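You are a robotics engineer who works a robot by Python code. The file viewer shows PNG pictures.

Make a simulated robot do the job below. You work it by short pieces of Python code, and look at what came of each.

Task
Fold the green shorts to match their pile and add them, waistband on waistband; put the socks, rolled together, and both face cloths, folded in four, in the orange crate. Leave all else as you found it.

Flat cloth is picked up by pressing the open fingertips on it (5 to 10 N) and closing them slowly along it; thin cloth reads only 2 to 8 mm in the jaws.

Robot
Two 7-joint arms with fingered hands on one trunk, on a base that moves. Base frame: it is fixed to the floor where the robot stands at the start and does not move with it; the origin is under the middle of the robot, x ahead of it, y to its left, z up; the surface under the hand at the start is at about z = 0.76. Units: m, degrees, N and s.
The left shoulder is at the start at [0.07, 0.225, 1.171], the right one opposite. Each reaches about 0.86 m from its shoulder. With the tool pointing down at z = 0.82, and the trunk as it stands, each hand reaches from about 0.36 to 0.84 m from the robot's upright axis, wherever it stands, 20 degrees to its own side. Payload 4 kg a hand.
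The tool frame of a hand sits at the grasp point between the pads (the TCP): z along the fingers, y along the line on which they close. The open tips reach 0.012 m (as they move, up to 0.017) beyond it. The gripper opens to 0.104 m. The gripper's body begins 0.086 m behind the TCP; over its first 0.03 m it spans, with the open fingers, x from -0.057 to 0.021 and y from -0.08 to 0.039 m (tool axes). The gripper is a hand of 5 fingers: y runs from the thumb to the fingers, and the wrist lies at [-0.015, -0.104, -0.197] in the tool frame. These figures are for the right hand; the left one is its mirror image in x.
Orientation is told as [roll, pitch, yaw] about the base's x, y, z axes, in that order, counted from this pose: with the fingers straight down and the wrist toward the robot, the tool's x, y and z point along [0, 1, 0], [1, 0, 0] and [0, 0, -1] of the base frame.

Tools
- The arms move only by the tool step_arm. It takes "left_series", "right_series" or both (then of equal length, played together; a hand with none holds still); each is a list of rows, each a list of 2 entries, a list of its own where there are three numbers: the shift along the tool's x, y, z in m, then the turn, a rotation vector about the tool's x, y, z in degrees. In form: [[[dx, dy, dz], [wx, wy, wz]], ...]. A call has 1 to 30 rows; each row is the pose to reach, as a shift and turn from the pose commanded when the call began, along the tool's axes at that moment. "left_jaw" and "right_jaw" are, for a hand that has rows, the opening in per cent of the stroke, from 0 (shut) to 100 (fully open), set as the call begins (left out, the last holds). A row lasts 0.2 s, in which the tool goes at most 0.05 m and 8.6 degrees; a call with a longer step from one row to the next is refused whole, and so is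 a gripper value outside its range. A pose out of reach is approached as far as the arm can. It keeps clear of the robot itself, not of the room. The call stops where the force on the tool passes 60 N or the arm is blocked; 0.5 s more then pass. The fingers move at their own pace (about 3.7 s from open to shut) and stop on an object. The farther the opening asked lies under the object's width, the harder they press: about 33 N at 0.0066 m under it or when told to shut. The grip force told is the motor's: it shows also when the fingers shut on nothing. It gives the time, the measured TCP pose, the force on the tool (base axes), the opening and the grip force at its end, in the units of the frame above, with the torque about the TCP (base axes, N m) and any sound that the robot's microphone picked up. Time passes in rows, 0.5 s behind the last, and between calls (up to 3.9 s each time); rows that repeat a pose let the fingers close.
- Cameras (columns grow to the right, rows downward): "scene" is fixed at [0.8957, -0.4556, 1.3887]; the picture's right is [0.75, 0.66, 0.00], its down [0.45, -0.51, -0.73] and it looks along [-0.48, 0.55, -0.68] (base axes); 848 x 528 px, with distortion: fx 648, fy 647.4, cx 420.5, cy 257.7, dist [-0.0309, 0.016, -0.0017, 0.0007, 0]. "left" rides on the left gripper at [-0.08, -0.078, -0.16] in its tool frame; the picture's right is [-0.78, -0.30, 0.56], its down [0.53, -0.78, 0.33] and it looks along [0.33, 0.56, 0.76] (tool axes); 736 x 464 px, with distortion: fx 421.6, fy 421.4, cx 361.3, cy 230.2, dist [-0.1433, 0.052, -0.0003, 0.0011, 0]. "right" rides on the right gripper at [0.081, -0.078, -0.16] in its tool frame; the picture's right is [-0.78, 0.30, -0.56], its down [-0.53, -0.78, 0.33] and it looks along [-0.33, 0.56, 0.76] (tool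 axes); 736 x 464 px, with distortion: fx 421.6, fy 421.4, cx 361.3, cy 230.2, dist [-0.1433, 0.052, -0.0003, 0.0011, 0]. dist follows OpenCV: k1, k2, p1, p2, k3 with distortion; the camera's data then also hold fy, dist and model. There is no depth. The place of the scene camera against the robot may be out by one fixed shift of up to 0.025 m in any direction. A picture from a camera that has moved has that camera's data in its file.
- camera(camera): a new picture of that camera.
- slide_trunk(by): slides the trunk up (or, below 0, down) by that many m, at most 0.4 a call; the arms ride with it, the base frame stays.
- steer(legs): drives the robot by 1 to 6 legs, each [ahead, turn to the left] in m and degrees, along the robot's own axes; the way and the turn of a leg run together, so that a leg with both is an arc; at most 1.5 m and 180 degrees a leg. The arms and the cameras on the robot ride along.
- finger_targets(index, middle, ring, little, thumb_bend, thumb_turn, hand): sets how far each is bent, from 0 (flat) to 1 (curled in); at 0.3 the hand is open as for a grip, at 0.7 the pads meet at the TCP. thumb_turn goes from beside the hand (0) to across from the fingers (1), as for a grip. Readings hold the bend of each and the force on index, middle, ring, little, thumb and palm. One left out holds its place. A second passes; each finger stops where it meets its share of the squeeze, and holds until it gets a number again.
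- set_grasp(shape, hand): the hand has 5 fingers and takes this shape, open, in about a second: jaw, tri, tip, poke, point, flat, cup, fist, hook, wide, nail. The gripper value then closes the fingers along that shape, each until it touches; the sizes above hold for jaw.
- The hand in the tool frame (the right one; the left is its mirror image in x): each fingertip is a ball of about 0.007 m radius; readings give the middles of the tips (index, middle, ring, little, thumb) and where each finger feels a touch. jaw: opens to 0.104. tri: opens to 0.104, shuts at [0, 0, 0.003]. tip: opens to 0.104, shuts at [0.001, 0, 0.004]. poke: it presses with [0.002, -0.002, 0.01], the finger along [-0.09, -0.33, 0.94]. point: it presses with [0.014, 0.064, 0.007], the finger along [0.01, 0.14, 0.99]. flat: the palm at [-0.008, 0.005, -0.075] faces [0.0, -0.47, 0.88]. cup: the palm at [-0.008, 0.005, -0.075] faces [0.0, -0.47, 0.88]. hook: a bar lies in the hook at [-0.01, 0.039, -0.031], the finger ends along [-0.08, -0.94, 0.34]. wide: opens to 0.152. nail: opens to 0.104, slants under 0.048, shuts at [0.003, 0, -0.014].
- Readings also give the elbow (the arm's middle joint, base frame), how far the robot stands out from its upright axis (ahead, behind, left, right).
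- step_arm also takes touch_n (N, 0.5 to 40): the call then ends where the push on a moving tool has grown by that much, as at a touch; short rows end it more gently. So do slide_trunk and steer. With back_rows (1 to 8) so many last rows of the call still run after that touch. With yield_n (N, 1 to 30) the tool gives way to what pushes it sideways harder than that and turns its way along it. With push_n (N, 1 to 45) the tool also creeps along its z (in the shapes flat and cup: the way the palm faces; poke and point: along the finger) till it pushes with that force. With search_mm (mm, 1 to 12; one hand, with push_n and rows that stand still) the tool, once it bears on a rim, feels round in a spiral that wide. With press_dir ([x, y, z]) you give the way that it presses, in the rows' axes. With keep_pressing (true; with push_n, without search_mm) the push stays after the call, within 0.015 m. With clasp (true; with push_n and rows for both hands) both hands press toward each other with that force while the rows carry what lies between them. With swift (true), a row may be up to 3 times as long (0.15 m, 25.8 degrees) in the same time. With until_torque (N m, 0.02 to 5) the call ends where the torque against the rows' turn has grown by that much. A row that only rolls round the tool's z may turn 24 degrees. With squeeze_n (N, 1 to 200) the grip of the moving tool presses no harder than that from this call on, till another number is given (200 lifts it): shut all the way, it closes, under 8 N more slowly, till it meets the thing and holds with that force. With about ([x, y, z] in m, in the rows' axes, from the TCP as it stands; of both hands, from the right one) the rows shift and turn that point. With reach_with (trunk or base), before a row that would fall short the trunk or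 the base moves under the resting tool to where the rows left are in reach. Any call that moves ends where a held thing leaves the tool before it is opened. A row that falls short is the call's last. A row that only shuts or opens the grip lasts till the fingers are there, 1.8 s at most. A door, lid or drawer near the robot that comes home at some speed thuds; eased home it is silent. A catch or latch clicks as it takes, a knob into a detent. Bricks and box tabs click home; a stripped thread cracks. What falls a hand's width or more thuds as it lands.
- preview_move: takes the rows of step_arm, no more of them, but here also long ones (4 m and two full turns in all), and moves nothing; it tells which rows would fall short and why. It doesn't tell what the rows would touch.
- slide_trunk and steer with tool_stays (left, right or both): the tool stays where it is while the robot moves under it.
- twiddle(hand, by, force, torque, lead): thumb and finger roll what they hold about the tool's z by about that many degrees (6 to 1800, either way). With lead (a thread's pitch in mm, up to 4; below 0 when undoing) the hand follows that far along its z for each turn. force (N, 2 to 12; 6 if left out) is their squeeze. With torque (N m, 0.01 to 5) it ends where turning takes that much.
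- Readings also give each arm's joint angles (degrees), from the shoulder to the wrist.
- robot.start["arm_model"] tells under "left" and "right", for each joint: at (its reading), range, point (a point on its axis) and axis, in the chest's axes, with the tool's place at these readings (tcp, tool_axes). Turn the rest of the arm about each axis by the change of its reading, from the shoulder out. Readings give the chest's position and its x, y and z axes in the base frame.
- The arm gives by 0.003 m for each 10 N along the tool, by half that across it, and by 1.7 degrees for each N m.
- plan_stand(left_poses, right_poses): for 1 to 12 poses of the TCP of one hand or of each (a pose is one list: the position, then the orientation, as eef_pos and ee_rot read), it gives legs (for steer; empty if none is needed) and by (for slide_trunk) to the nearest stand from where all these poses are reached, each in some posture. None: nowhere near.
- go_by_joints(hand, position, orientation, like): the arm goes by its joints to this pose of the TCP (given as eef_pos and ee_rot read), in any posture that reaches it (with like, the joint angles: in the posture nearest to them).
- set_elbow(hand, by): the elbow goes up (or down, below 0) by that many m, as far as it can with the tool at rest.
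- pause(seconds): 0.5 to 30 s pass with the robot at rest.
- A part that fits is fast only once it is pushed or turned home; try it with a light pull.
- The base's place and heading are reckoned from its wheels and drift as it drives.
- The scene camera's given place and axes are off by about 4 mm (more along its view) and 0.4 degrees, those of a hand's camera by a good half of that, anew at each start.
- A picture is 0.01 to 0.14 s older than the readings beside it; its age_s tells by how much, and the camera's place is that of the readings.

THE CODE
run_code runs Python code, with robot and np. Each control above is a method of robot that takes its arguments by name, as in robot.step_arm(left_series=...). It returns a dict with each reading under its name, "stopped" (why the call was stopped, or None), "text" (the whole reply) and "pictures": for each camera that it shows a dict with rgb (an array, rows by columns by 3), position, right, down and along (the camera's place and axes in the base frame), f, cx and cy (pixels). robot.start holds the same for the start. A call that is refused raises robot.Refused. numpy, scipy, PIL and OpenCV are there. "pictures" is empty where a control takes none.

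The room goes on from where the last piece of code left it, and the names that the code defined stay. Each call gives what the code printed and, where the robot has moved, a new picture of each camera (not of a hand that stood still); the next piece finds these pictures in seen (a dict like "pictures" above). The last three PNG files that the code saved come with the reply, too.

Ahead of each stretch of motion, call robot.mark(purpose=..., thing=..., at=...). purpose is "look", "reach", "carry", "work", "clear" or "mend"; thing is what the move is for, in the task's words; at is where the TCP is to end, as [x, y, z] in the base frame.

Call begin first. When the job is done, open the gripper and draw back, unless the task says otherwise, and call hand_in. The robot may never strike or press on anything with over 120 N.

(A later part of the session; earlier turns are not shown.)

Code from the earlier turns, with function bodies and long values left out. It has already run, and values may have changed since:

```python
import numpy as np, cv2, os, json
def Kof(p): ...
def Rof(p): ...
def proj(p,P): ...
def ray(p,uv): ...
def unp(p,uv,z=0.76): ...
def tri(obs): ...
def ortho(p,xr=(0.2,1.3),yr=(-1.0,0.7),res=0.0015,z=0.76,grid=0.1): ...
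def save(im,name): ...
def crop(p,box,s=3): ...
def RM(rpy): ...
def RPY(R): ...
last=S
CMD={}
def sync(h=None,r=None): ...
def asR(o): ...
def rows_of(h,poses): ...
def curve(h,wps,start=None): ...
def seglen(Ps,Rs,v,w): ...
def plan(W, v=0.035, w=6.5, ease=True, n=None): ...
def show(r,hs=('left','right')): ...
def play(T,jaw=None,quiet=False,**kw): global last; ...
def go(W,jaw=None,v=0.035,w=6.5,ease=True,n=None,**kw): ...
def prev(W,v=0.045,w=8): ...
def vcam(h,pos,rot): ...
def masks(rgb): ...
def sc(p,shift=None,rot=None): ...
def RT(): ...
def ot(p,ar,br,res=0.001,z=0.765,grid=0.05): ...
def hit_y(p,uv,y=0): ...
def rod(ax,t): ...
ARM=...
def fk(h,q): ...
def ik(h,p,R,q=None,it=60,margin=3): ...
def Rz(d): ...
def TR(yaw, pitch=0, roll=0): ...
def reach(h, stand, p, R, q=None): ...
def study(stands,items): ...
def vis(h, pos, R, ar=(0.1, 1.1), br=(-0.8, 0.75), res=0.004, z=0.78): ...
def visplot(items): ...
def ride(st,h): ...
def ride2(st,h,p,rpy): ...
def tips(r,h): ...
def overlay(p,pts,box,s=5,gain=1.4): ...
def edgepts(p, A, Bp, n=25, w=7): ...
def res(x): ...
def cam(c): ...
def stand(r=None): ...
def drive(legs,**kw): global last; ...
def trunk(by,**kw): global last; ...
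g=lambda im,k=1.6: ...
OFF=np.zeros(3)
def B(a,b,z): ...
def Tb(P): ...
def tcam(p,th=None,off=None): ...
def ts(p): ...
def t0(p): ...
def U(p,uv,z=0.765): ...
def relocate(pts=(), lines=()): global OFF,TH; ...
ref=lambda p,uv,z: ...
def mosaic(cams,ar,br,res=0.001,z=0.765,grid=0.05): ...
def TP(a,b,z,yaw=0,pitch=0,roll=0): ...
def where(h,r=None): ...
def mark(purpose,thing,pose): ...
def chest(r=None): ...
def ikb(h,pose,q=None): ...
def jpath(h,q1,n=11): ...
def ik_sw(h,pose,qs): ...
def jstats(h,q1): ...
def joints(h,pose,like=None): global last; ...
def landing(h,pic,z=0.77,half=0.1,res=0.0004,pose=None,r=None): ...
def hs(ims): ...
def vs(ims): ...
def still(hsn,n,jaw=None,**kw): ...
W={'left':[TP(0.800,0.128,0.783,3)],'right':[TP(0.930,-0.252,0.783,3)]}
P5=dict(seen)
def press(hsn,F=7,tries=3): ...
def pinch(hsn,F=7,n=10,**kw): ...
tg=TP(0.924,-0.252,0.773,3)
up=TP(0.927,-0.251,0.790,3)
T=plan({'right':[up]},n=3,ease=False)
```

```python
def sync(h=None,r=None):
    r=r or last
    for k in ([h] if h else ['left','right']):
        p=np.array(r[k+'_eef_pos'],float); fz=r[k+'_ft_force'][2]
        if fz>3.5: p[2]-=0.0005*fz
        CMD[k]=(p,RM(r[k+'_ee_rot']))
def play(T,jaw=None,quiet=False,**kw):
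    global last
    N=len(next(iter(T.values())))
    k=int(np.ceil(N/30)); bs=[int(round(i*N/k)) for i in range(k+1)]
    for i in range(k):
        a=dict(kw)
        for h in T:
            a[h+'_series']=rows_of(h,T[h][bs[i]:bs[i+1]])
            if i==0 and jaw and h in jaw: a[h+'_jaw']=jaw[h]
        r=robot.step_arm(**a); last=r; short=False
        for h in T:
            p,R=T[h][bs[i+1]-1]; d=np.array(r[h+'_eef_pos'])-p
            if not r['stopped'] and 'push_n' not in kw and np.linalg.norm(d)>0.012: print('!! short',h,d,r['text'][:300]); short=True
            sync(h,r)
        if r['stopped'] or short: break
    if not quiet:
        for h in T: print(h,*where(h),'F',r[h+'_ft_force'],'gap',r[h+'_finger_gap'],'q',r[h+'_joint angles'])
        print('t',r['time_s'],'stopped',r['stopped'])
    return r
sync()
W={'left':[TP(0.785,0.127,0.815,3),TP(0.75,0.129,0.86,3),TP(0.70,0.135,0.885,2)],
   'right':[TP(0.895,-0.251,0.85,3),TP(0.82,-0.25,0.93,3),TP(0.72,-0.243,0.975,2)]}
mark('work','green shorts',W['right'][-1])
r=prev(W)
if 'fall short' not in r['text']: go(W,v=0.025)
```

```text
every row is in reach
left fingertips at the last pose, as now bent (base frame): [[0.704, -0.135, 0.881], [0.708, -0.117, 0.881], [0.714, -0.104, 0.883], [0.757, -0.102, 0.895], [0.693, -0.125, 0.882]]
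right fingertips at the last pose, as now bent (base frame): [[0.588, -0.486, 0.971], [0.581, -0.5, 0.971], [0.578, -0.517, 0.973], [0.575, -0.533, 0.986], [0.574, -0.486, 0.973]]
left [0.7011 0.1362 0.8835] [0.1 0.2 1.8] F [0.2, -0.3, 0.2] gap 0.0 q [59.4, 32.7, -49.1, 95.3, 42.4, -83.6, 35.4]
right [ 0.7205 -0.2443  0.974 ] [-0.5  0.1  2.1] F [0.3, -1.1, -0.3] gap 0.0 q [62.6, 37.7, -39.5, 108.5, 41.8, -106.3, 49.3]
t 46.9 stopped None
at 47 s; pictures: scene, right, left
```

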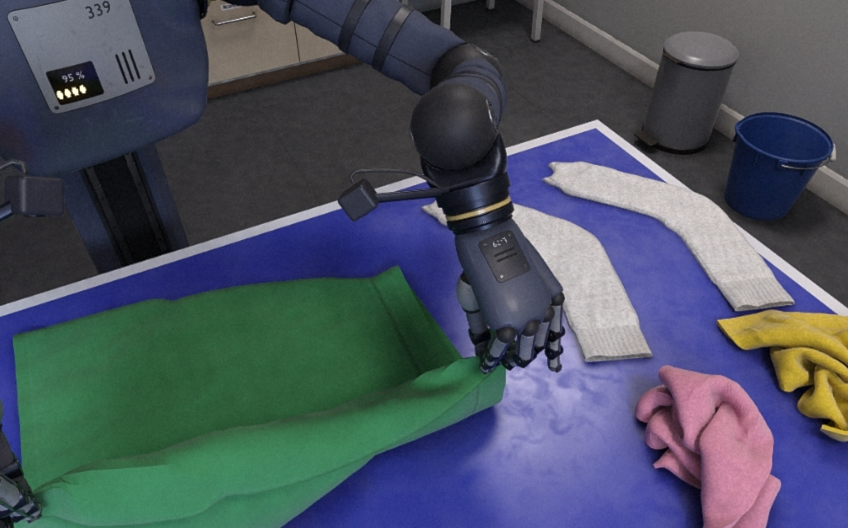

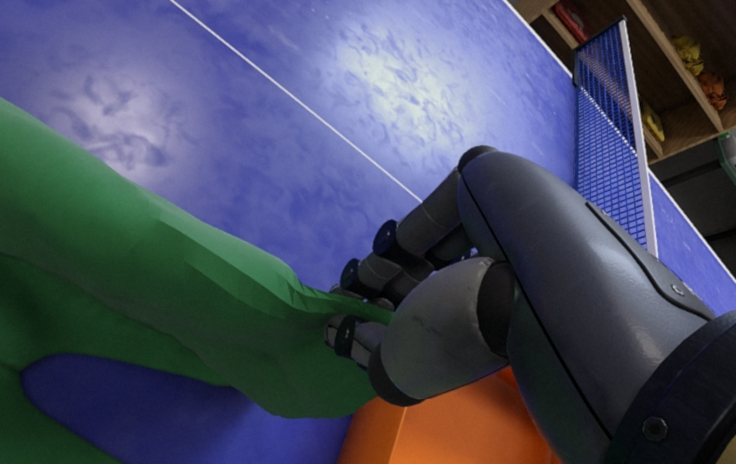

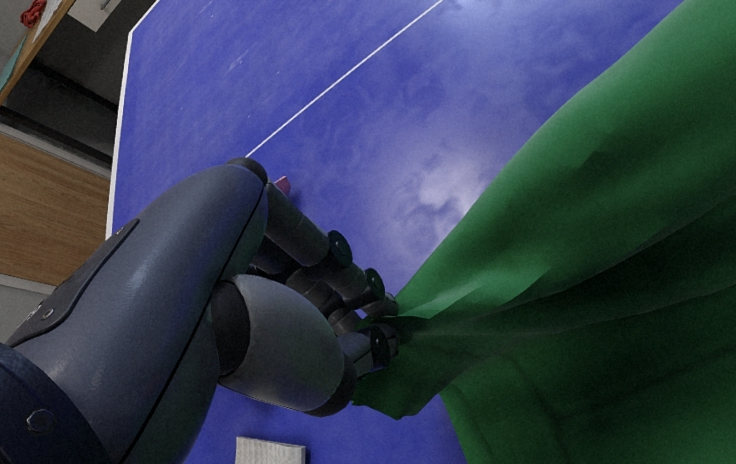

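```python
def margin(h,q):
    L=ARM[h]['lim']; return np.degrees(np.minimum(q-L[:,0],L[:,1]-q)).min()
def reach2(h,st,p,R):
    best=None
    for q0 in (ARM[h]['q0'],np.radians([60,30,-40,70,40,-70,30]),np.radians([30,50,-30,110,60,-70,90]),np.radians([40,30,-40,100,0,-80,-60])):
        q,e,el=reach(h,st,p,R,q0)
        if q[1]>np.radians(88): e+=0.05
        s=e-1e-5*margin(h,q) if e>5e-4 else -margin(h,q)
        if best is None or s<best[0]: best=(s,q,e,el)
    return best[1:]
def study(stands,items):
    for st in stands:
        s=''
        for h,p,R in items:
            q,e,el=reach2(h,st,p,R); s+=' %s:'%h[0]+(' ok%2.0f'%margin(h,q) if e<1e-3 else ' X%3.0f'%(e*1000))
        print(st,s)
items=[('left',(0.47,0.125,0.79),TR(0,25)),('right',(0.385,-0.27,0.79),TR(0,25)),('right',(0.385,-0.27,0.79),TR(0,45)),('left',(0.385,-0.115,0.772),TR(90)),('left',(0.385,-0.115,0.772),TR(70)),('right',(0.60,-0.115,0.772),TR(90))]
study([(a,b,hd,dz) for a,b in ((-0.015,-0.165),(0.03,-0.155)) for hd in (11,25) for dz in (0.03,0.1,0.17)],items)
print()
items=[('left',(0.33,-0.41,1.08),TR(0)),('right',(0.33,-0.615,1.08),TR(0)),('left',(0.59,-0.41,0.82),TR(0)),('right',(0.59,-0.615,0.82),TR(0))]
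study([(a,b,hd,dz) for a,b in ((-0.015,-0.165),(0.03,-0.155)) for hd in (-10,-20,-30) for dz in (0.03,0.1,0.17)],items)
```

```text
(-0.015, -0.165, 11, 0.03)  l: ok34 r: ok15 r: ok26 l: X  5 l: ok 5 r: ok40
(-0.015, -0.165, 11, 0.1)  l: ok46 r: ok28 r: ok41 l: ok 7 l: ok 8 r: ok33
(-0.015, -0.165, 11, 0.17)  l: ok58 r: ok43 r: ok48 l: ok 7 l: ok14 r: X 12
(-0.015, -0.165, 25, 0.03)  l: ok44 r: ok10 r: ok23 l: X  3 l: ok 6 r: ok56
(-0.015, -0.165, 25, 0.1)  l: ok52 r: ok24 r: ok36 l: X  6 l: ok 7 r: ok56
(-0.015, -0.165, 25, 0.17)  l: ok45 r: ok40 r: ok41 l: X 34 l: ok 3 r: ok40
(0.03, -0.155, 11, 0.03)  l: ok27 r: ok11 r: ok24 l: X 27 l: ok 5 r: ok47
(0.03, -0.155, 11, 0.1)  l: ok39 r: ok25 r: ok39 l: X  4 l: ok 7 r: ok42
(0.03, -0.155, 11, 0.17)  l: ok54 r: ok41 r: ok45 l: ok 9 l: ok13 r: ok34
(0.03, -0.155, 25, 0.03)  l: ok36 r: ok 9 r: ok23 l: X  1 l: ok 4 r: ok59
(0.03, -0.155, 25, 0.1)  l: ok48 r: ok23 r: ok31 l: ok 4 l: ok 7 r: ok62
(0.03, -0.155, 25, 0.17)  l: ok50 r: ok38 r: ok36 l: X  6 l: ok 6 r: ok55

(-0.015, -0.165, -10, 0.03)  l: ok 7 r: ok17 l: ok 5 r: ok64
(-0.015, -0.165, -10, 0.1)  l: ok 6 r: ok15 l: X 10 r: ok55
(-0.015, -0.165, -10, 0.17)  l: ok 6 r: ok16 l: X 36 r: ok37
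(-0.015, -0.165, -20, 0.03)  l: ok16 r: ok23 l: ok22 r: ok48
(-0.015, -0.165, -20, 0.1)  l: ok15 r: ok21 l: ok17 r: ok38
(-0.015, -0.165, -20, 0.17)  l: ok11 r: ok22 l: ok 7 r: X  5
(-0.015, -0.165, -30, 0.03)  l: ok17 r: ok30 l: ok29 r: ok29
(-0.015, -0.165, -30, 0.1)  l: ok15 r: ok28 l: ok33 r: X  9
(-0.015, -0.165, -30, 0.17)  l: ok12 r: ok30 l: ok27 r: X 54
(0.03, -0.155, -10, 0.03)  l: X  8 r: ok13 l: ok 7 r: ok64
(0.03, -0.155, -10, 0.1)  l: X 11 r: ok11 l: X  2 r: ok67
(0.03, -0.155, -10, 0.17)  l: X  8 r: ok12 l: X 33 r: ok53
(0.03, -0.155, -20, 0.03)  l: ok10 r: ok18 l: ok22 r: ok57
(0.03, -0.155, -20, 0.1)  l: ok 8 r: ok16 l: ok18 r: ok52
(0.03, -0.155, -20, 0.17)  l: ok 8 r: ok17 l: ok11 r: ok37
(0.03, -0.155, -30, 0.03)  l: ok16 r: ok24 l: ok24 r: ok41
(0.03, -0.155, -30, 0.1)  l: ok16 r: ok23 l: ok32 r: ok35
(0.03, -0.155, -30, 0.17)  l: ok13 r: ok24 l: ok27 r: X  7
at 47 s; pictures: none, as the robot has not moved
```

```python
mark('work','green shorts',TP(0.40,-0.265,0.80))
trunk(0.17,tool_stays='both'); print(where('left'),where('right'))
drive([[-0.13,0]]); print(where('left'),where('right'))
W={'left':[TP(0.53,0.118,0.85,0,15),TP(0.495,0.122,0.812,0,25)],
   'right':[TP(0.48,-0.262,0.90,0,15),TP(0.41,-0.258,0.822,0,25)]}
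r=prev(W)
if 'fall short' not in r['text']: go(W,v=0.025)
```

```text
stand (np.float64(0.1129), np.float64(-0.1397), np.float64(10.92), 0.099) stopped None
(array([0.7012, 0.1362, 0.8831]), array([0.1, 0.3, 1.8])) (array([ 0.7203, -0.2444,  0.9727]), array([-0.4,  0.1,  2.2]))
stand (np.float64(-0.0186), np.float64(-0.162), np.float64(11.12), 0.099) dt 2.1 stopped None
(array([0.5681, 0.1107, 0.8847]), array([0.1, 0.2, 1.9])) (array([ 0.5881, -0.2694,  0.9744]), array([-0.4,  0. ,  2.2]))
every row is in reach
left fingertips at the last pose, as now bent (base frame): [[0.509, -0.075, 0.809], [0.514, -0.057, 0.808], [0.519, -0.043, 0.81], [0.554, -0.04, 0.838], [0.5, -0.065, 0.804]]
right fingertips at the last pose, as now bent (base frame): [[0.297, -0.388, 0.818], [0.288, -0.402, 0.817], [0.284, -0.419, 0.82], [0.275, -0.432, 0.833], [0.282, -0.388, 0.814]]
left [0.4954 0.122  0.8112] [ -0.2 -24.7  -0.1] F [0.0, 1.4, -0.3] gap 0.0 q [12.7, 37.2, -43.6, 97.1, -13.2, -32.5, 58.2]
right [ 0.4112 -0.2582  0.8215] [ -0.1 -24.6   0. ] F [1.5, -1.9, 1.0] gap 0.0 q [5.5, 42.4, -65.2, 119.6, -40.7, -76.5, 91.3]
t 57.0 stopped None
at 57 s; pictures: scene, right, left
```

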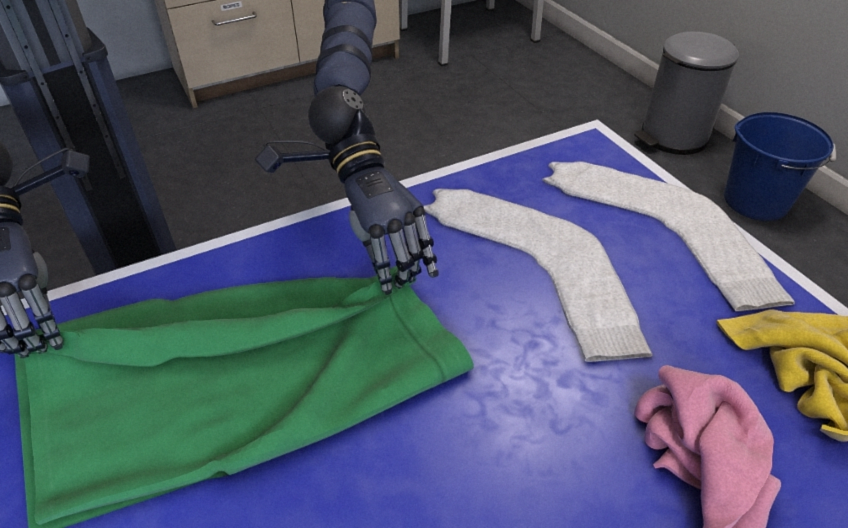

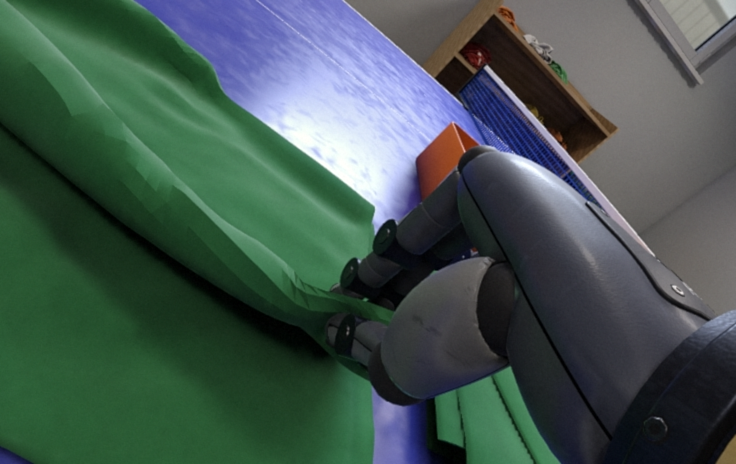

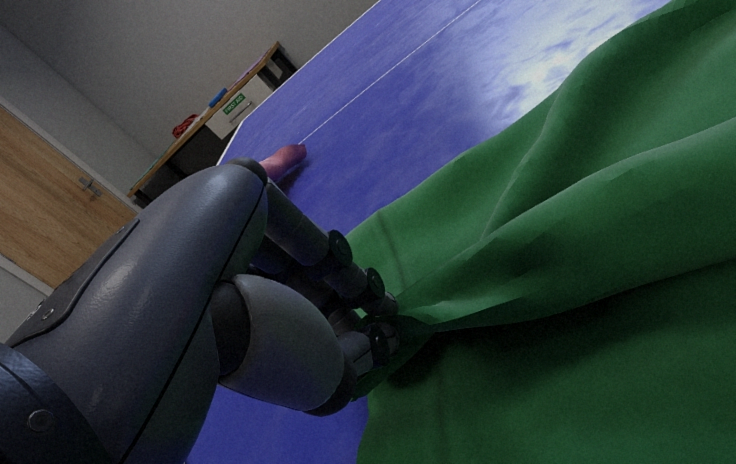

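```python
P6=dict(seen)
im=ot(ts(P6['scene']),(0.25,0.75),(-0.42,0.28),0.0006,0.775)
save(g(im,1.3),'o1')
save(g(crop(P6['scene'],(0,240,500,528),2.4),1.3),'c1')
```

```text
at 57 s; pictures: o1.png, c1.png
```

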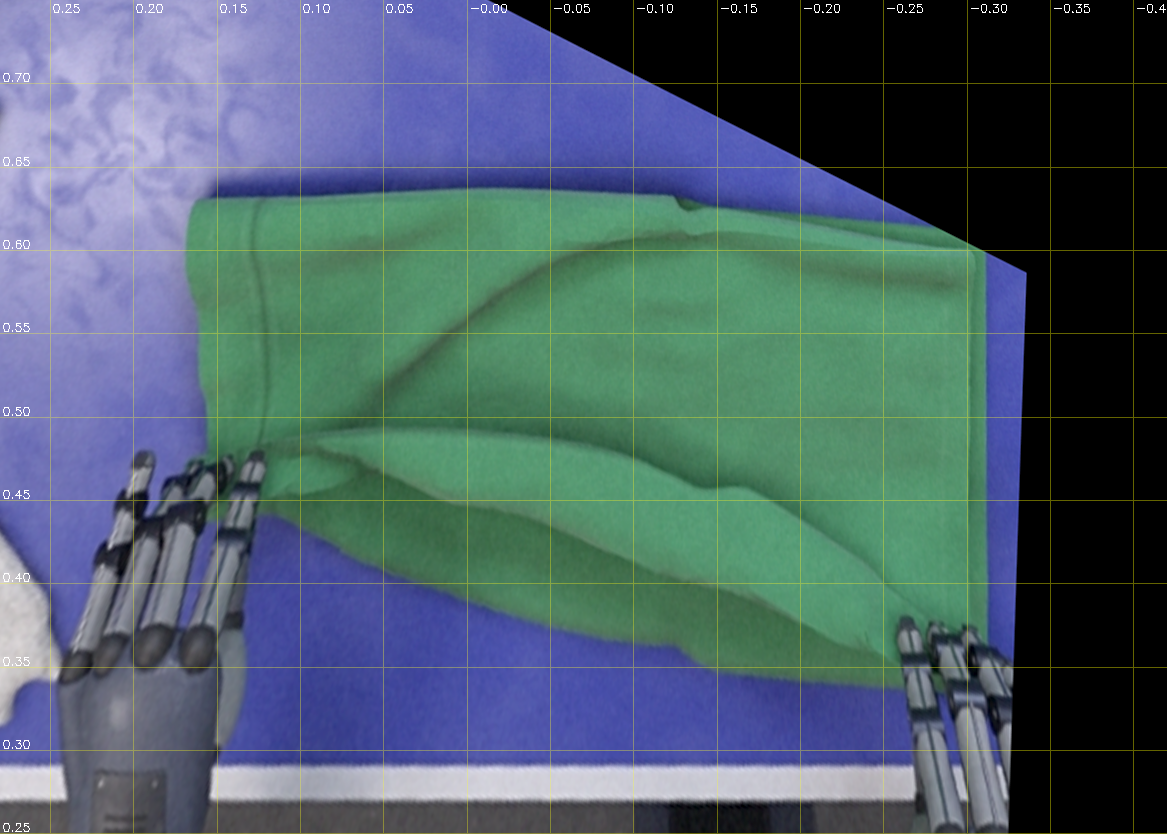

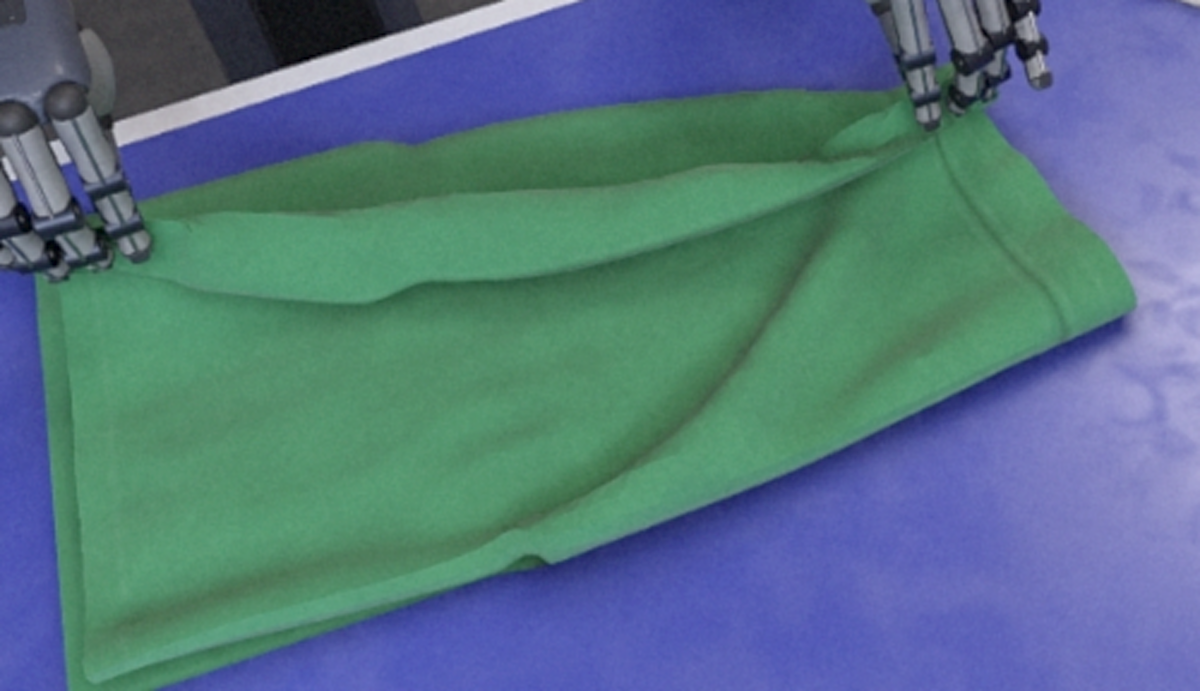

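```python
W={'left':[TP(0.482,0.122,0.797,0,12)],'right':[TP(0.392,-0.259,0.797,0,12)]}
mark('work','green shorts',W['right'][0])
go(W,n=4)
still(['left','right'],7,jaw={'left':45,'right':45})
```

```text
left [0.4819 0.1219 0.7971] [  0.1 -12.3   0.2] F [0.4, 1.1, 0.1] gap 0.0 q [21.6, 40.3, -52.3, 97.5, 4.7, -43.0, 51.7]
right [ 0.3922 -0.2598  0.7963] [ -0.1 -12.2  -0.1] F [1.8, -0.6, -1.5] gap 0.0 q [7.2, 43.0, -64.0, 120.4, -25.2, -76.6, 86.8]
t 59.0 stopped None
left [0.4817 0.1221 0.7972] [  0.1 -12.3   0.2] F [0.6, 1.9, 0.3] gap 0.047 q [21.6, 40.3, -52.3, 97.5, 4.7, -43.1, 51.7]
right [ 0.392  -0.2601  0.7963] [ -0.1 -12.2   0. ] F [1.3, -1.0, -1.4] gap 0.0475 q [7.2, 43.0, -64.0, 120.4, -25.2, -76.6, 86.7]
t 61.5 stopped None
at 62 s; pictures: scene, right, left
```

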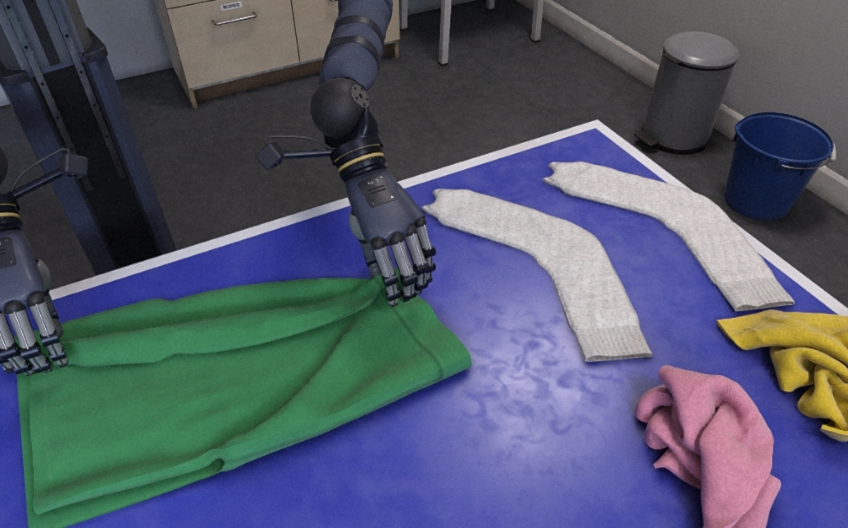

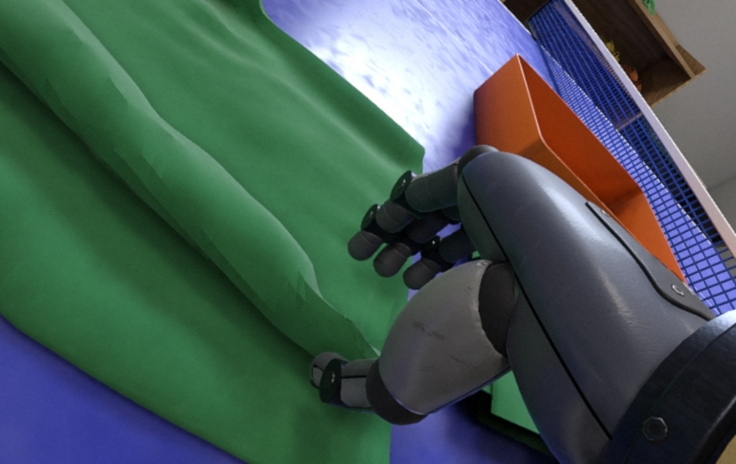

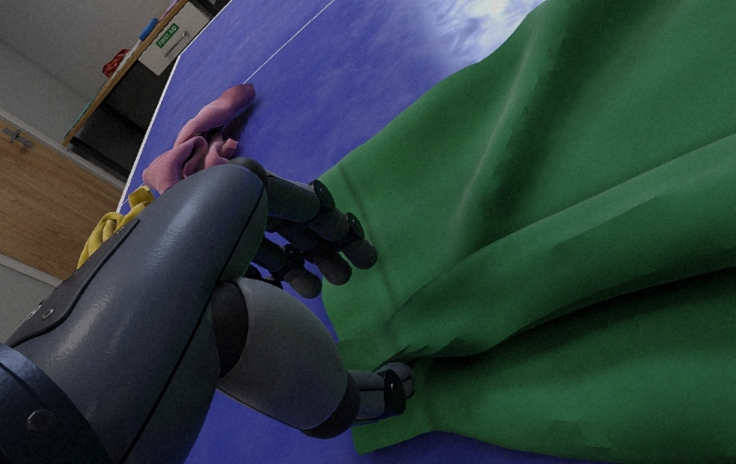

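```python
W={'left':[TP(0.45,0.112,0.793,0,8),TP(0.39,0.095,0.793,0,8),TP(0.365,0.09,0.83,0,8)],'right':[TP(0.37,-0.25,0.793,0,8),TP(0.32,-0.235,0.793,0,8),TP(0.305,-0.235,0.83,0,8)]}
mark('clear','green shorts',W['right'][-1])
r=prev(W)
if 'fall short' not in r['text']: go(W,v=0.018)
```

```text
every row is in reach
left fingertips at the last pose, as now bent (base frame): [[0.403, -0.068, 0.83], [0.41, -0.053, 0.83], [0.416, -0.037, 0.834], [0.421, -0.024, 0.847], [0.348, -0.04, 0.823]]
right fingertips at the last pose, as now bent (base frame): [[0.233, -0.338, 0.83], [0.228, -0.354, 0.831], [0.222, -0.37, 0.834], [0.216, -0.384, 0.847], [0.174, -0.321, 0.823]]
left [0.3656 0.0903 0.8296] [ 0.2 -8.  -0.3] F [0.6, 1.1, -1.5] gap 0.047 q [9.5, 49.5, -51.3, 121.7, 0.0, -56.7, 57.6]
right [ 0.3047 -0.2355  0.8303] [ 0.  -8.1 -0.1] F [1.1, 0.5, 0.0] gap 0.0475 q [1.2, 39.1, -68.6, 132.1, -30.5, -90.5, 83.2]
t 64.0 stopped None
at 64 s; pictures: scene, right, left
```

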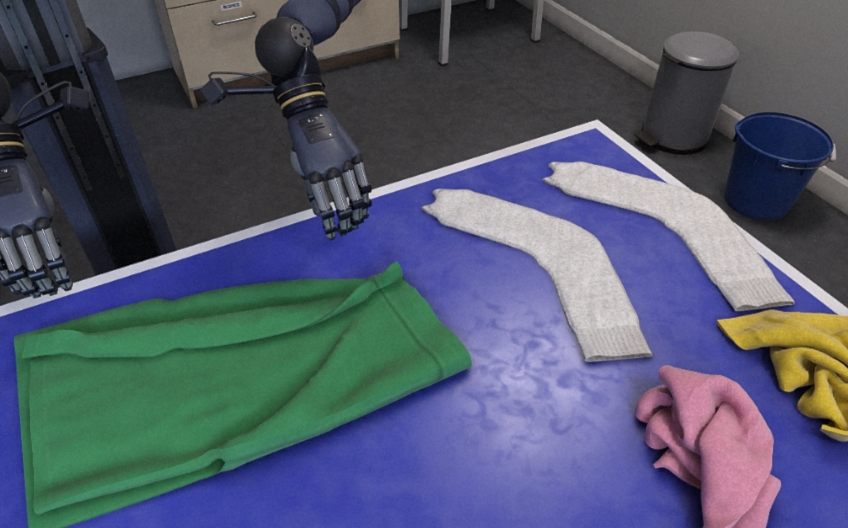

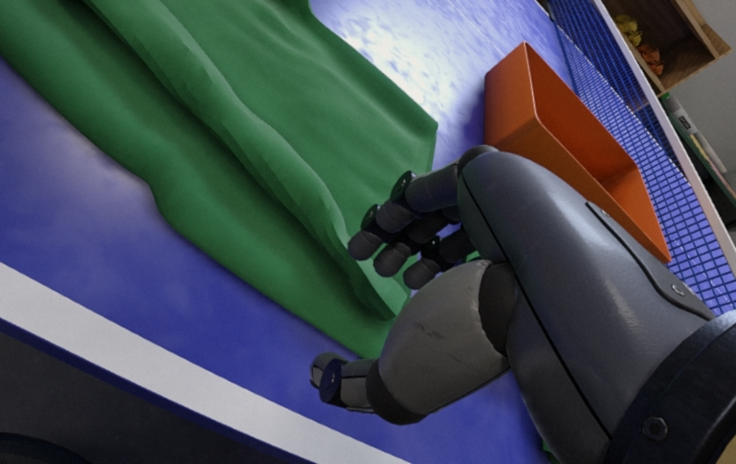

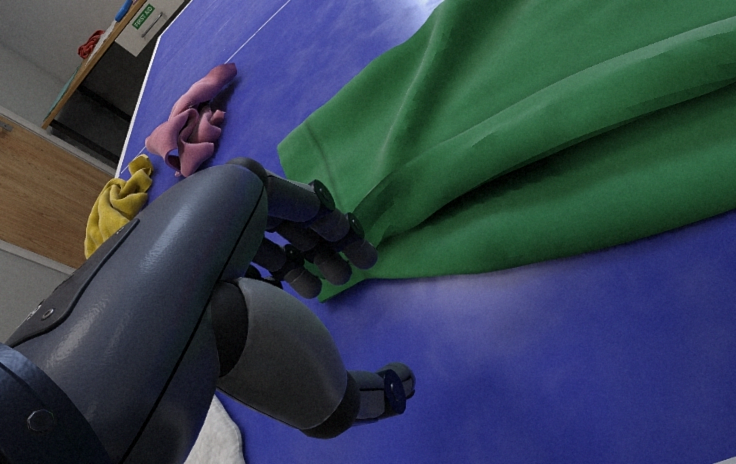

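```python
P7=dict(seen)
save(vs([g(ot(ts(P7['scene']),(0.28,0.68),(-0.36,0.22),0.0006,0.78),1.3),g(mosaic([('right',P7['right']),('left',P7['left'])],(0.28,0.68),(-0.36,0.22),0.0006,0.78),1.3)]),'o1')
save(hs([g(crop(P7['scene'],(0,290,260,400),4),1.3)]),'c1')
```

```text
at 64 s; pictures: o1.png, c1.png
```

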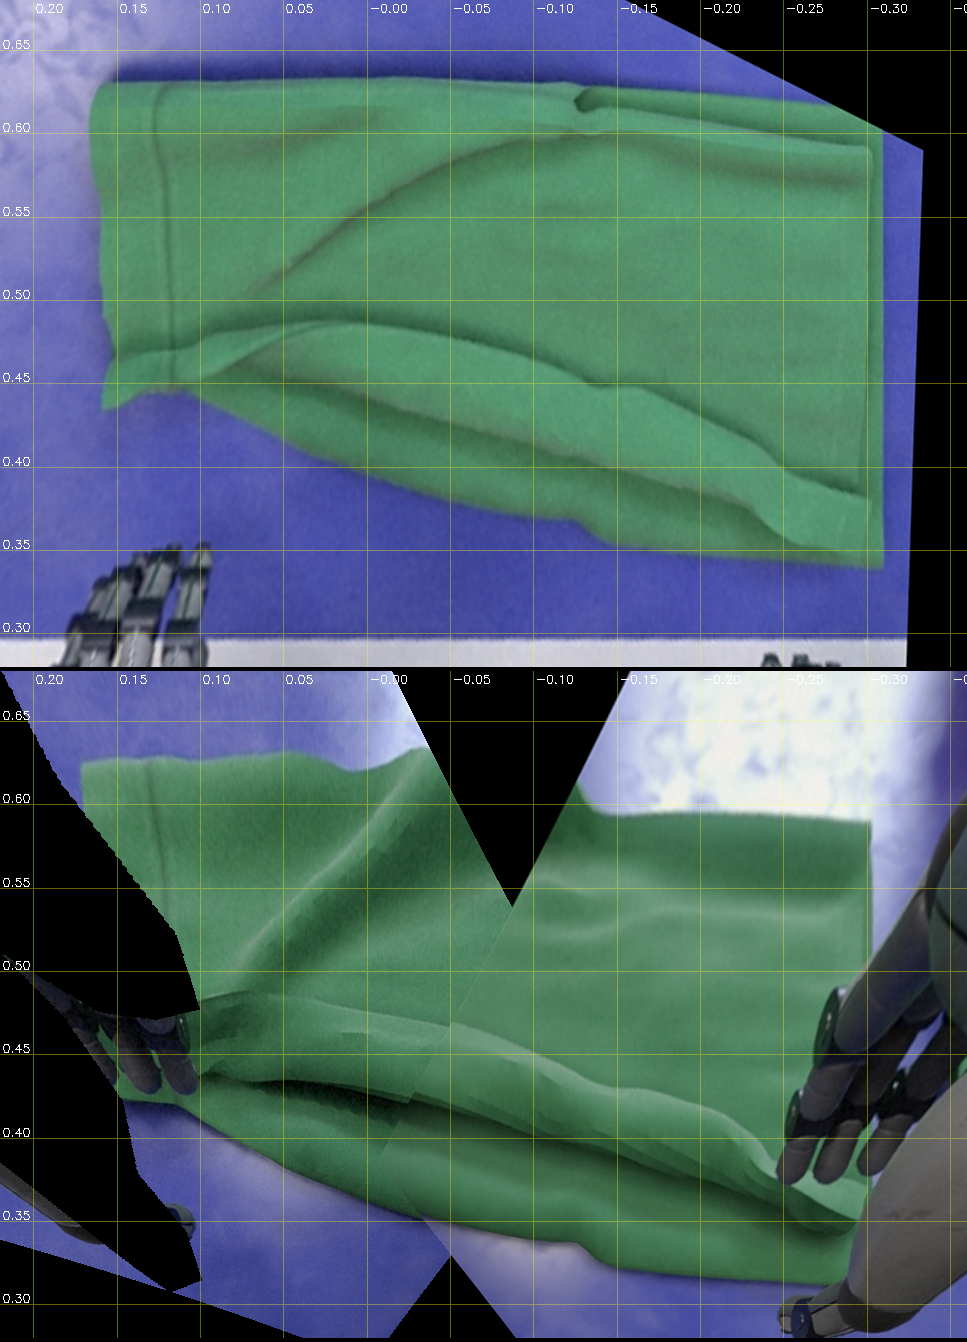

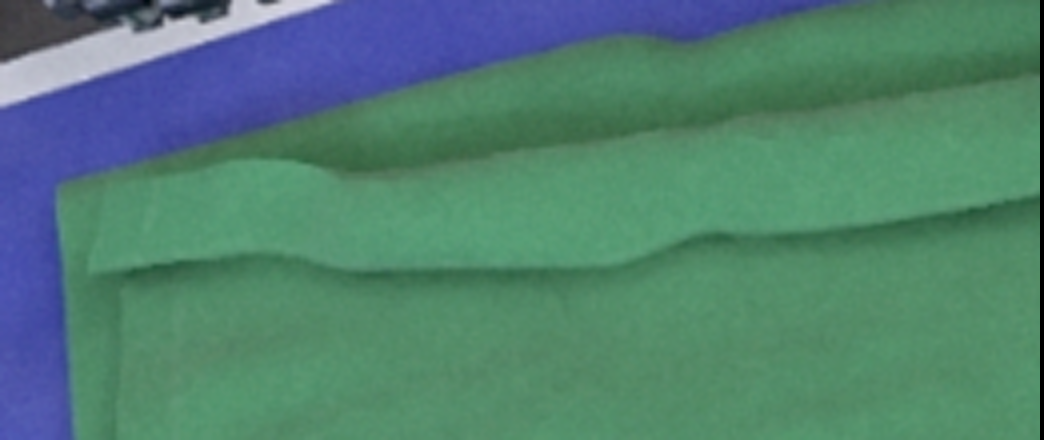

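```python
zs=0.7825
W={'left':[TP(0.45,-0.015,0.815,0,0),TP(0.464,-0.025,zs,0,-4)],'right':[TP(0.37,-0.248,0.815,0,0),TP(0.383,-0.252,zs,0,-4)]}
W2={'left':[TP(0.335,-0.02,zs,0,-4),TP(0.32,-0.02,0.81,0,-2)],'right':[TP(0.285,-0.25,zs,0,-4),TP(0.275,-0.25,0.81,0,-2)]}
mark('mend','green shorts',W2['right'][-1])
r=prev({h:W[h]+W2[h] for h in W})
if 'fall short' not in r['text']:
    go(W,v=0.03); Q1=cam('scene'); go(W2,v=0.014)
    save(g(ot(ts(cam('scene')),(0.28,0.68),(-0.36,0.22),0.0006,0.772),1.3),'o1')
```

```text
every row is in reach
left fingertips at the last pose, as now bent (base frame): [[0.321, -0.155, 0.806], [0.328, -0.139, 0.805], [0.334, -0.123, 0.809], [0.341, -0.111, 0.821], [0.265, -0.127, 0.809]]
right fingertips at the last pose, as now bent (base frame): [[0.2, -0.341, 0.805], [0.195, -0.357, 0.805], [0.189, -0.373, 0.809], [0.186, -0.388, 0.821], [0.14, -0.324, 0.808]]
left [ 0.464  -0.0255  0.7829] [-0.2  4.2  0. ] F [0.5, -0.2, 1.0] gap 0.0473 q [27.2, 19.9, -57.5, 93.0, 10.0, -68.3, 47.2]
right [ 0.3834 -0.2509  0.782 ] [0.2 3.7 0. ] F [0.9, -0.1, 2.3] gap 0.0475 q [10.6, 40.7, -58.3, 118.6, -2.6, -78.6, 76.6]
t 66.1 stopped None
left [ 0.3199 -0.0197  0.81  ] [-0.   1.7  0. ] F [0.3, 0.3, -0.4] gap 0.0473 q [10.5, 33.0, -60.3, 122.2, -3.8, -76.7, 56.6]
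right [ 0.2743 -0.2504  0.8106] [-0.3  2.3 -0.1] F [-0.5, -1.1, 0.1] gap 0.0475 q [-0.9, 41.6, -65.7, 133.1, -19.5, -89.7, 82.4]
t 69.4 stopped None
at 69 s; pictures: scene, right, left, o1.png
```

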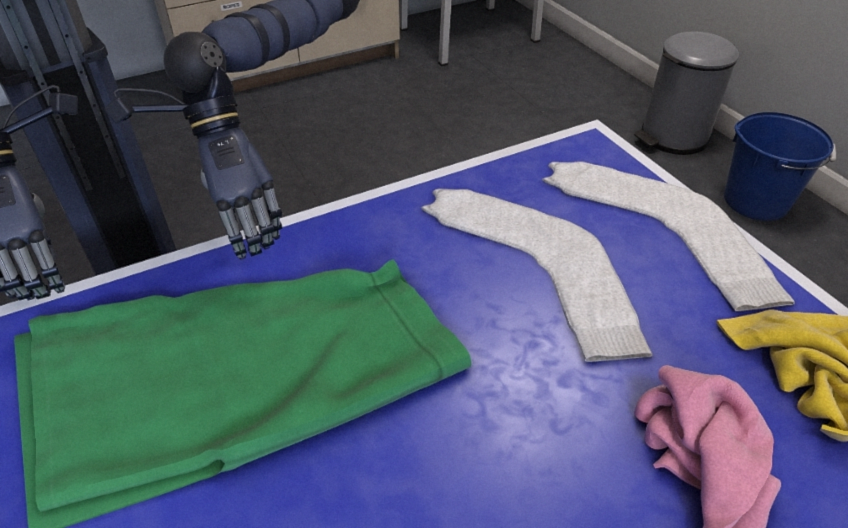

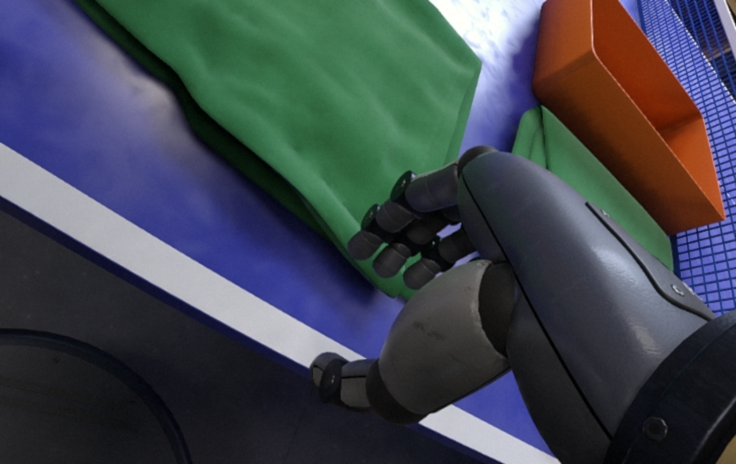

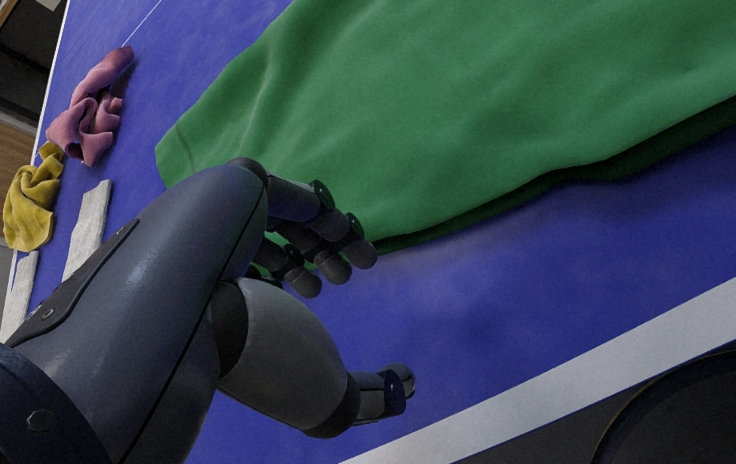

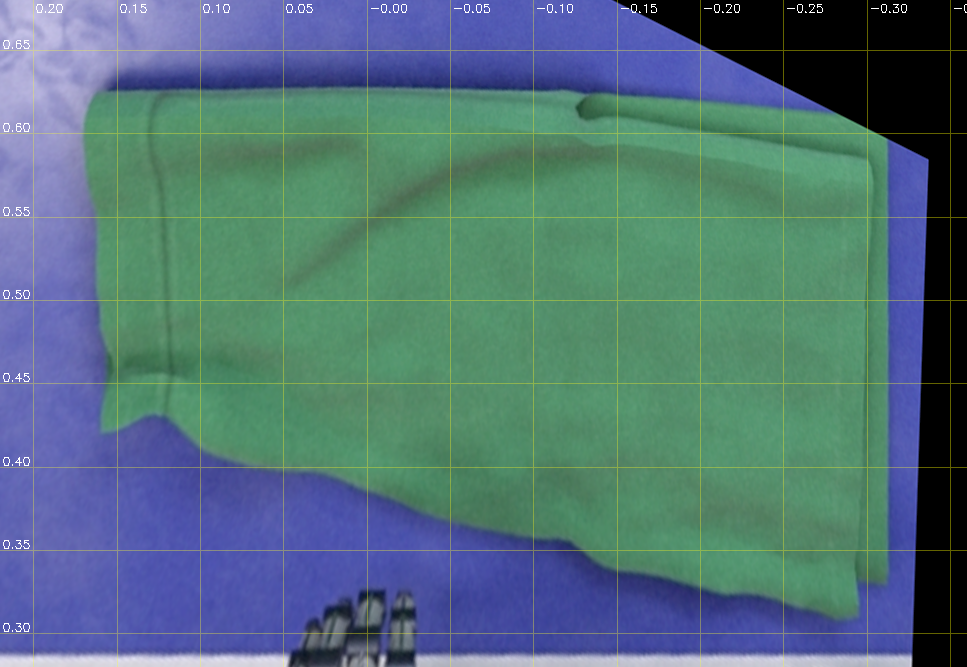

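```python
P8=dict(seen); s8=ts(P8['scene'])
e1=edgepts(P8['right'],(5,266),(300,360),6,5); e2=edgepts(P8['left'],(350,460),(730,280),6,5)
print(U(P8['right'],e1,0.76)[:,0],U(P8['left'],e2,0.76)[:,0])
save(vs([g(ot(s8,(0.24,0.68),(-0.46,0.22),0.0007,0.77),1.3),g(mosaic([('right',P8['right']),('left',P8['left'])],(0.24,0.68),(-0.46,0.22),0.0007,0.77),1.3)]),'o1')
st=stand()
items=[('left',(0.352,-0.287,0.772),TR(-85)),('right',(0.562,-0.287,0.772),TR(85)),('left',(0.36,-0.115,0.92),TR(-85)),('right',(0.565,-0.115,0.92),TR(85)),('left',(0.36,0.05,0.79),TR(-85)),('right',(0.565,0.05,0.79),TR(85)),('right',(0.565,0.10,0.79),TR(75))]
study([(st[0],st[1],st[2],dz) for dz in (0.1,0.05,0.0)],items)
```

```text
[0.2274 0.2322 0.239  0.244  0.247  0.2525] [0.2661 0.2688 0.2686 0.2686 0.2683 0.2683]
(np.float64(-0.0187), np.float64(-0.162), np.float64(11.12), 0.1)  l: ok23 r: ok56 l: ok34 r: ok50 l: ok50 r: ok11 r: X  8
(np.float64(-0.0187), np.float64(-0.162), np.float64(11.12), 0.05)  l: ok24 r: ok52 l: ok30 r: ok45 l: ok43 r: ok20 r: ok10
(np.float64(-0.0187), np.float64(-0.162), np.float64(11.12), 0.0)  l: ok25 r: ok49 l: ok28 r: ok41 l: ok37 r: ok23 r: ok15
at 69 s; pictures: o1.png
```

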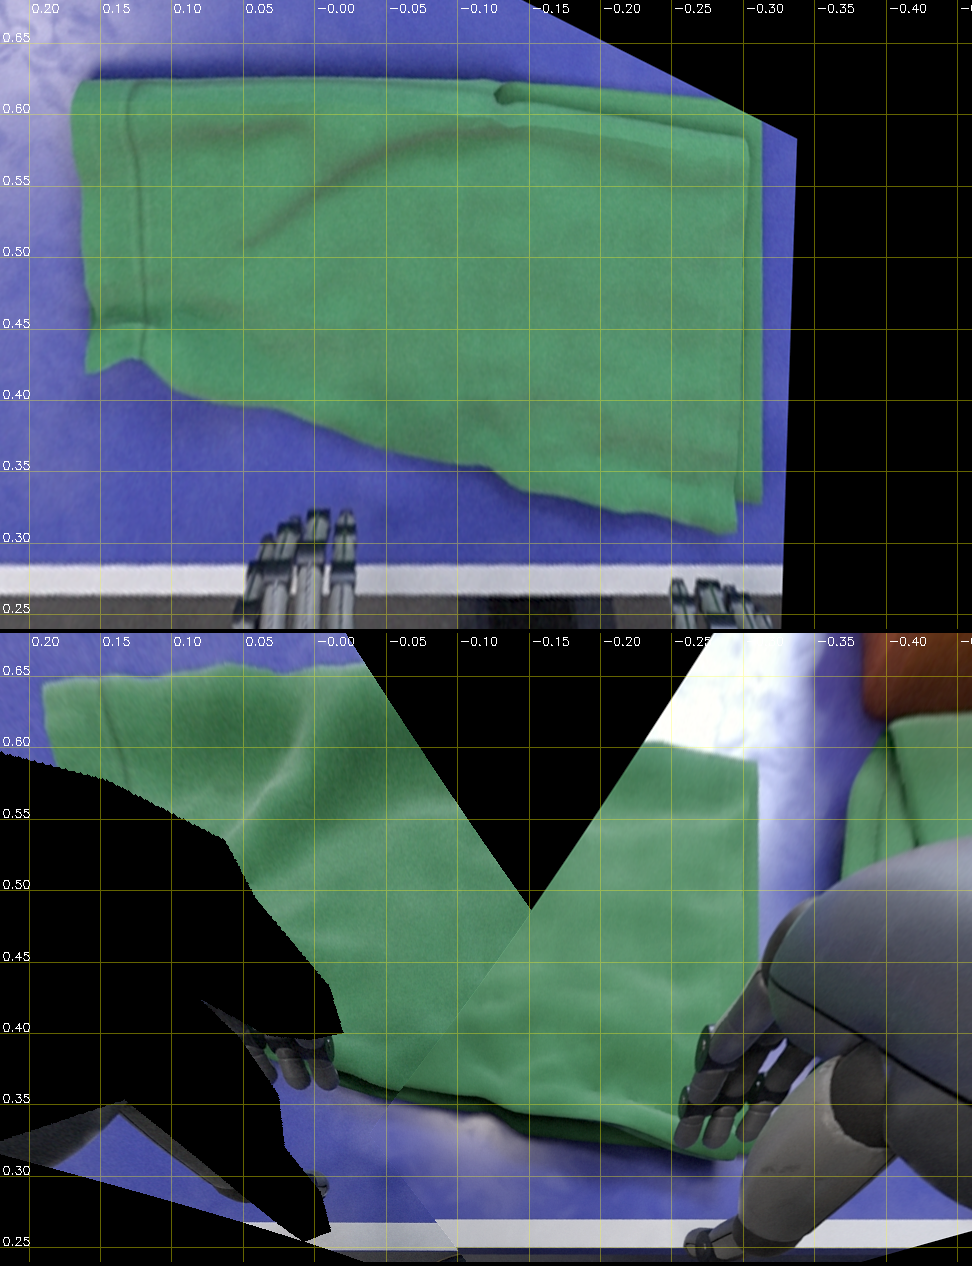

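```python
OFF[0]+=0.004
W={'left':[TP(0.33,-0.10,0.84,-30),TP(0.352,-0.287,0.81,-85)],'right':[TP(0.44,-0.28,0.85,48),TP(0.560,-0.287,0.81,85)]}
mark('reach','green shorts',W['right'][-1])
r=prev(W)
if 'fall short' not in r['text']:
    go(W,jaw={'left':58,'right':58},v=0.04,w=7.5)
    save(hs([landing('left',cam('left')),landing('right',cam('right'))]),'o1')
```

```text
every row is in reach
left fingertips at the last pose, as now bent (base frame): [[0.211, -0.425, 0.805], [0.227, -0.43, 0.805], [0.244, -0.435, 0.809], [0.257, -0.441, 0.821], [0.234, -0.367, 0.806]]
right fingertips at the last pose, as now bent (base frame): [[0.427, -0.442, 0.806], [0.442, -0.449, 0.806], [0.458, -0.455, 0.81], [0.472, -0.46, 0.822], [0.405, -0.5, 0.807]]
left [ 0.3526 -0.2873  0.8098] [ -0.1   0.2 -84.9] F [0.5, 1.5, 1.5] gap 0.0602 q [43.7, 1.6, -84.8, 84.0, 55.0, -52.8, -19.0]
right [ 0.5604 -0.2852  0.8103] [ 0.2 -0.3 85.3] F [0.9, -2.2, 1.8] gap 0.0581 q [49.0, 45.8, -71.0, 73.1, 102.2, -50.1, -65.9]
t 73.0 stopped None
at 73 s; pictures: scene, right, left, o1.png
```

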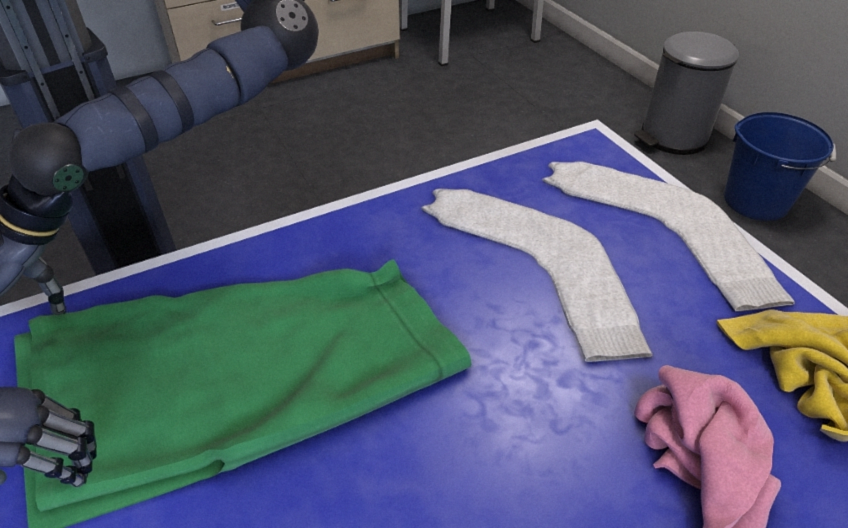

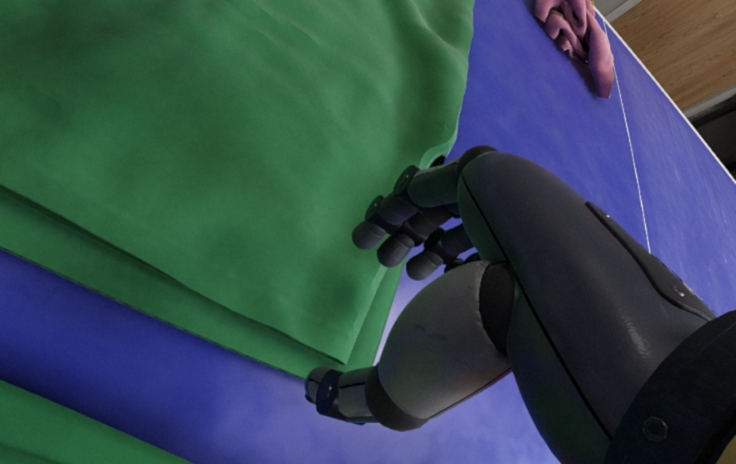

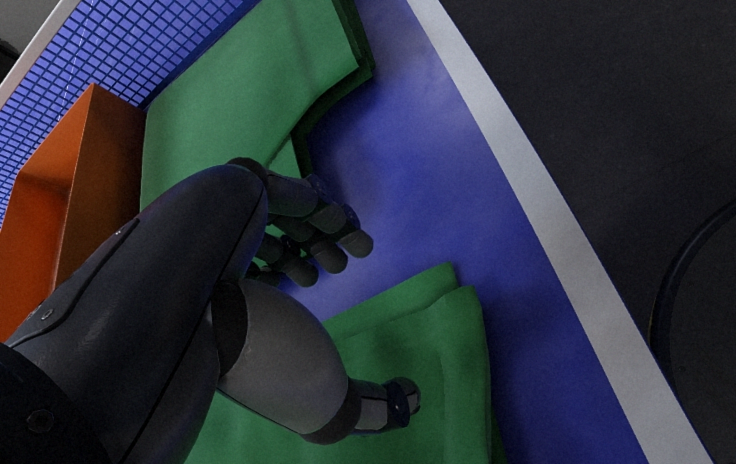

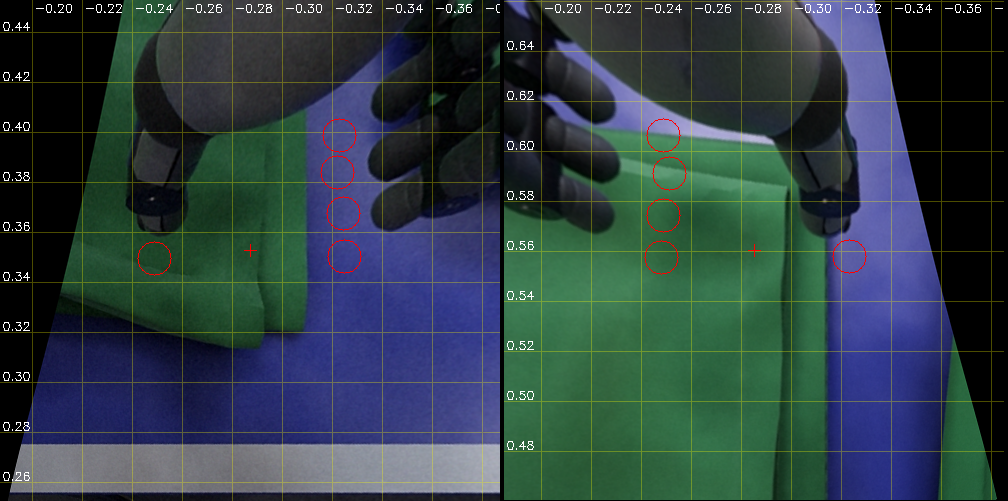

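```python
W={'left':[TP(0.352,-0.284,0.773,-87)],'right':[TP(0.560,-0.287,0.773,87)]}
mark('reach','green shorts',W['right'][-1])
go(W,n=4)
if press(['left','right']): pinch(['left','right'])
```

```text
left [ 0.3521 -0.2844  0.7744] [  0.2   0.1 -87.2] F [0.9, 1.7, 6.0] gap 0.0602 q [41.9, 0.7, -86.1, 77.7, 57.7, -48.7, -26.6]
right [ 0.5601 -0.2872  0.7745] [-0.4 -0.4 86.8] F [1.2, -1.5, 6.4] gap 0.0581 q [46.0, 42.1, -69.7, 66.2, 103.5, -49.7, -73.5]
t 74.2 stopped None
press [7.4, 5.7] [0.7742, 0.7746]
left [ 0.3524 -0.2835  0.7738] [  0.2  -0.1 -87.2] F [1.6, 1.8, 6.8] gap 0.0 q [41.8, 0.9, -86.0, 77.6, 58.1, -48.5, -27.2]
right [ 0.5597 -0.2867  0.7741] [-0.4 -0.4 86.8] F [-0.4, -1.4, 7.1] gap 0.0062 q [45.9, 42.0, -69.5, 66.0, 103.6, -49.8, -73.8]
t 80.8 stopped None
left (array([ 0.3524, -0.2835,  0.7738]), array([  0.2,  -0.1, -87.2])) [[-0.0061, -0.001, 0.0033], [0.0107, -0.0009, 0.0026], [0.0278, 0.0001, 0.0002], [0.0433, 0.0016, -0.0119], [0.0012, -0.0171, 0.0015]]
right (array([ 0.5597, -0.2867,  0.7741]), array([-0.4, -0.4, 86.8])) [[0.0053, 0.0154, 0.0033], [-0.0116, 0.0141, 0.0032], [-0.0274, 0.0108, 0.0009], [-0.0429, 0.0124, -0.013], [0.0011, 0.0024, 0.0006]]
at 81 s; pictures: scene, right, left
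```

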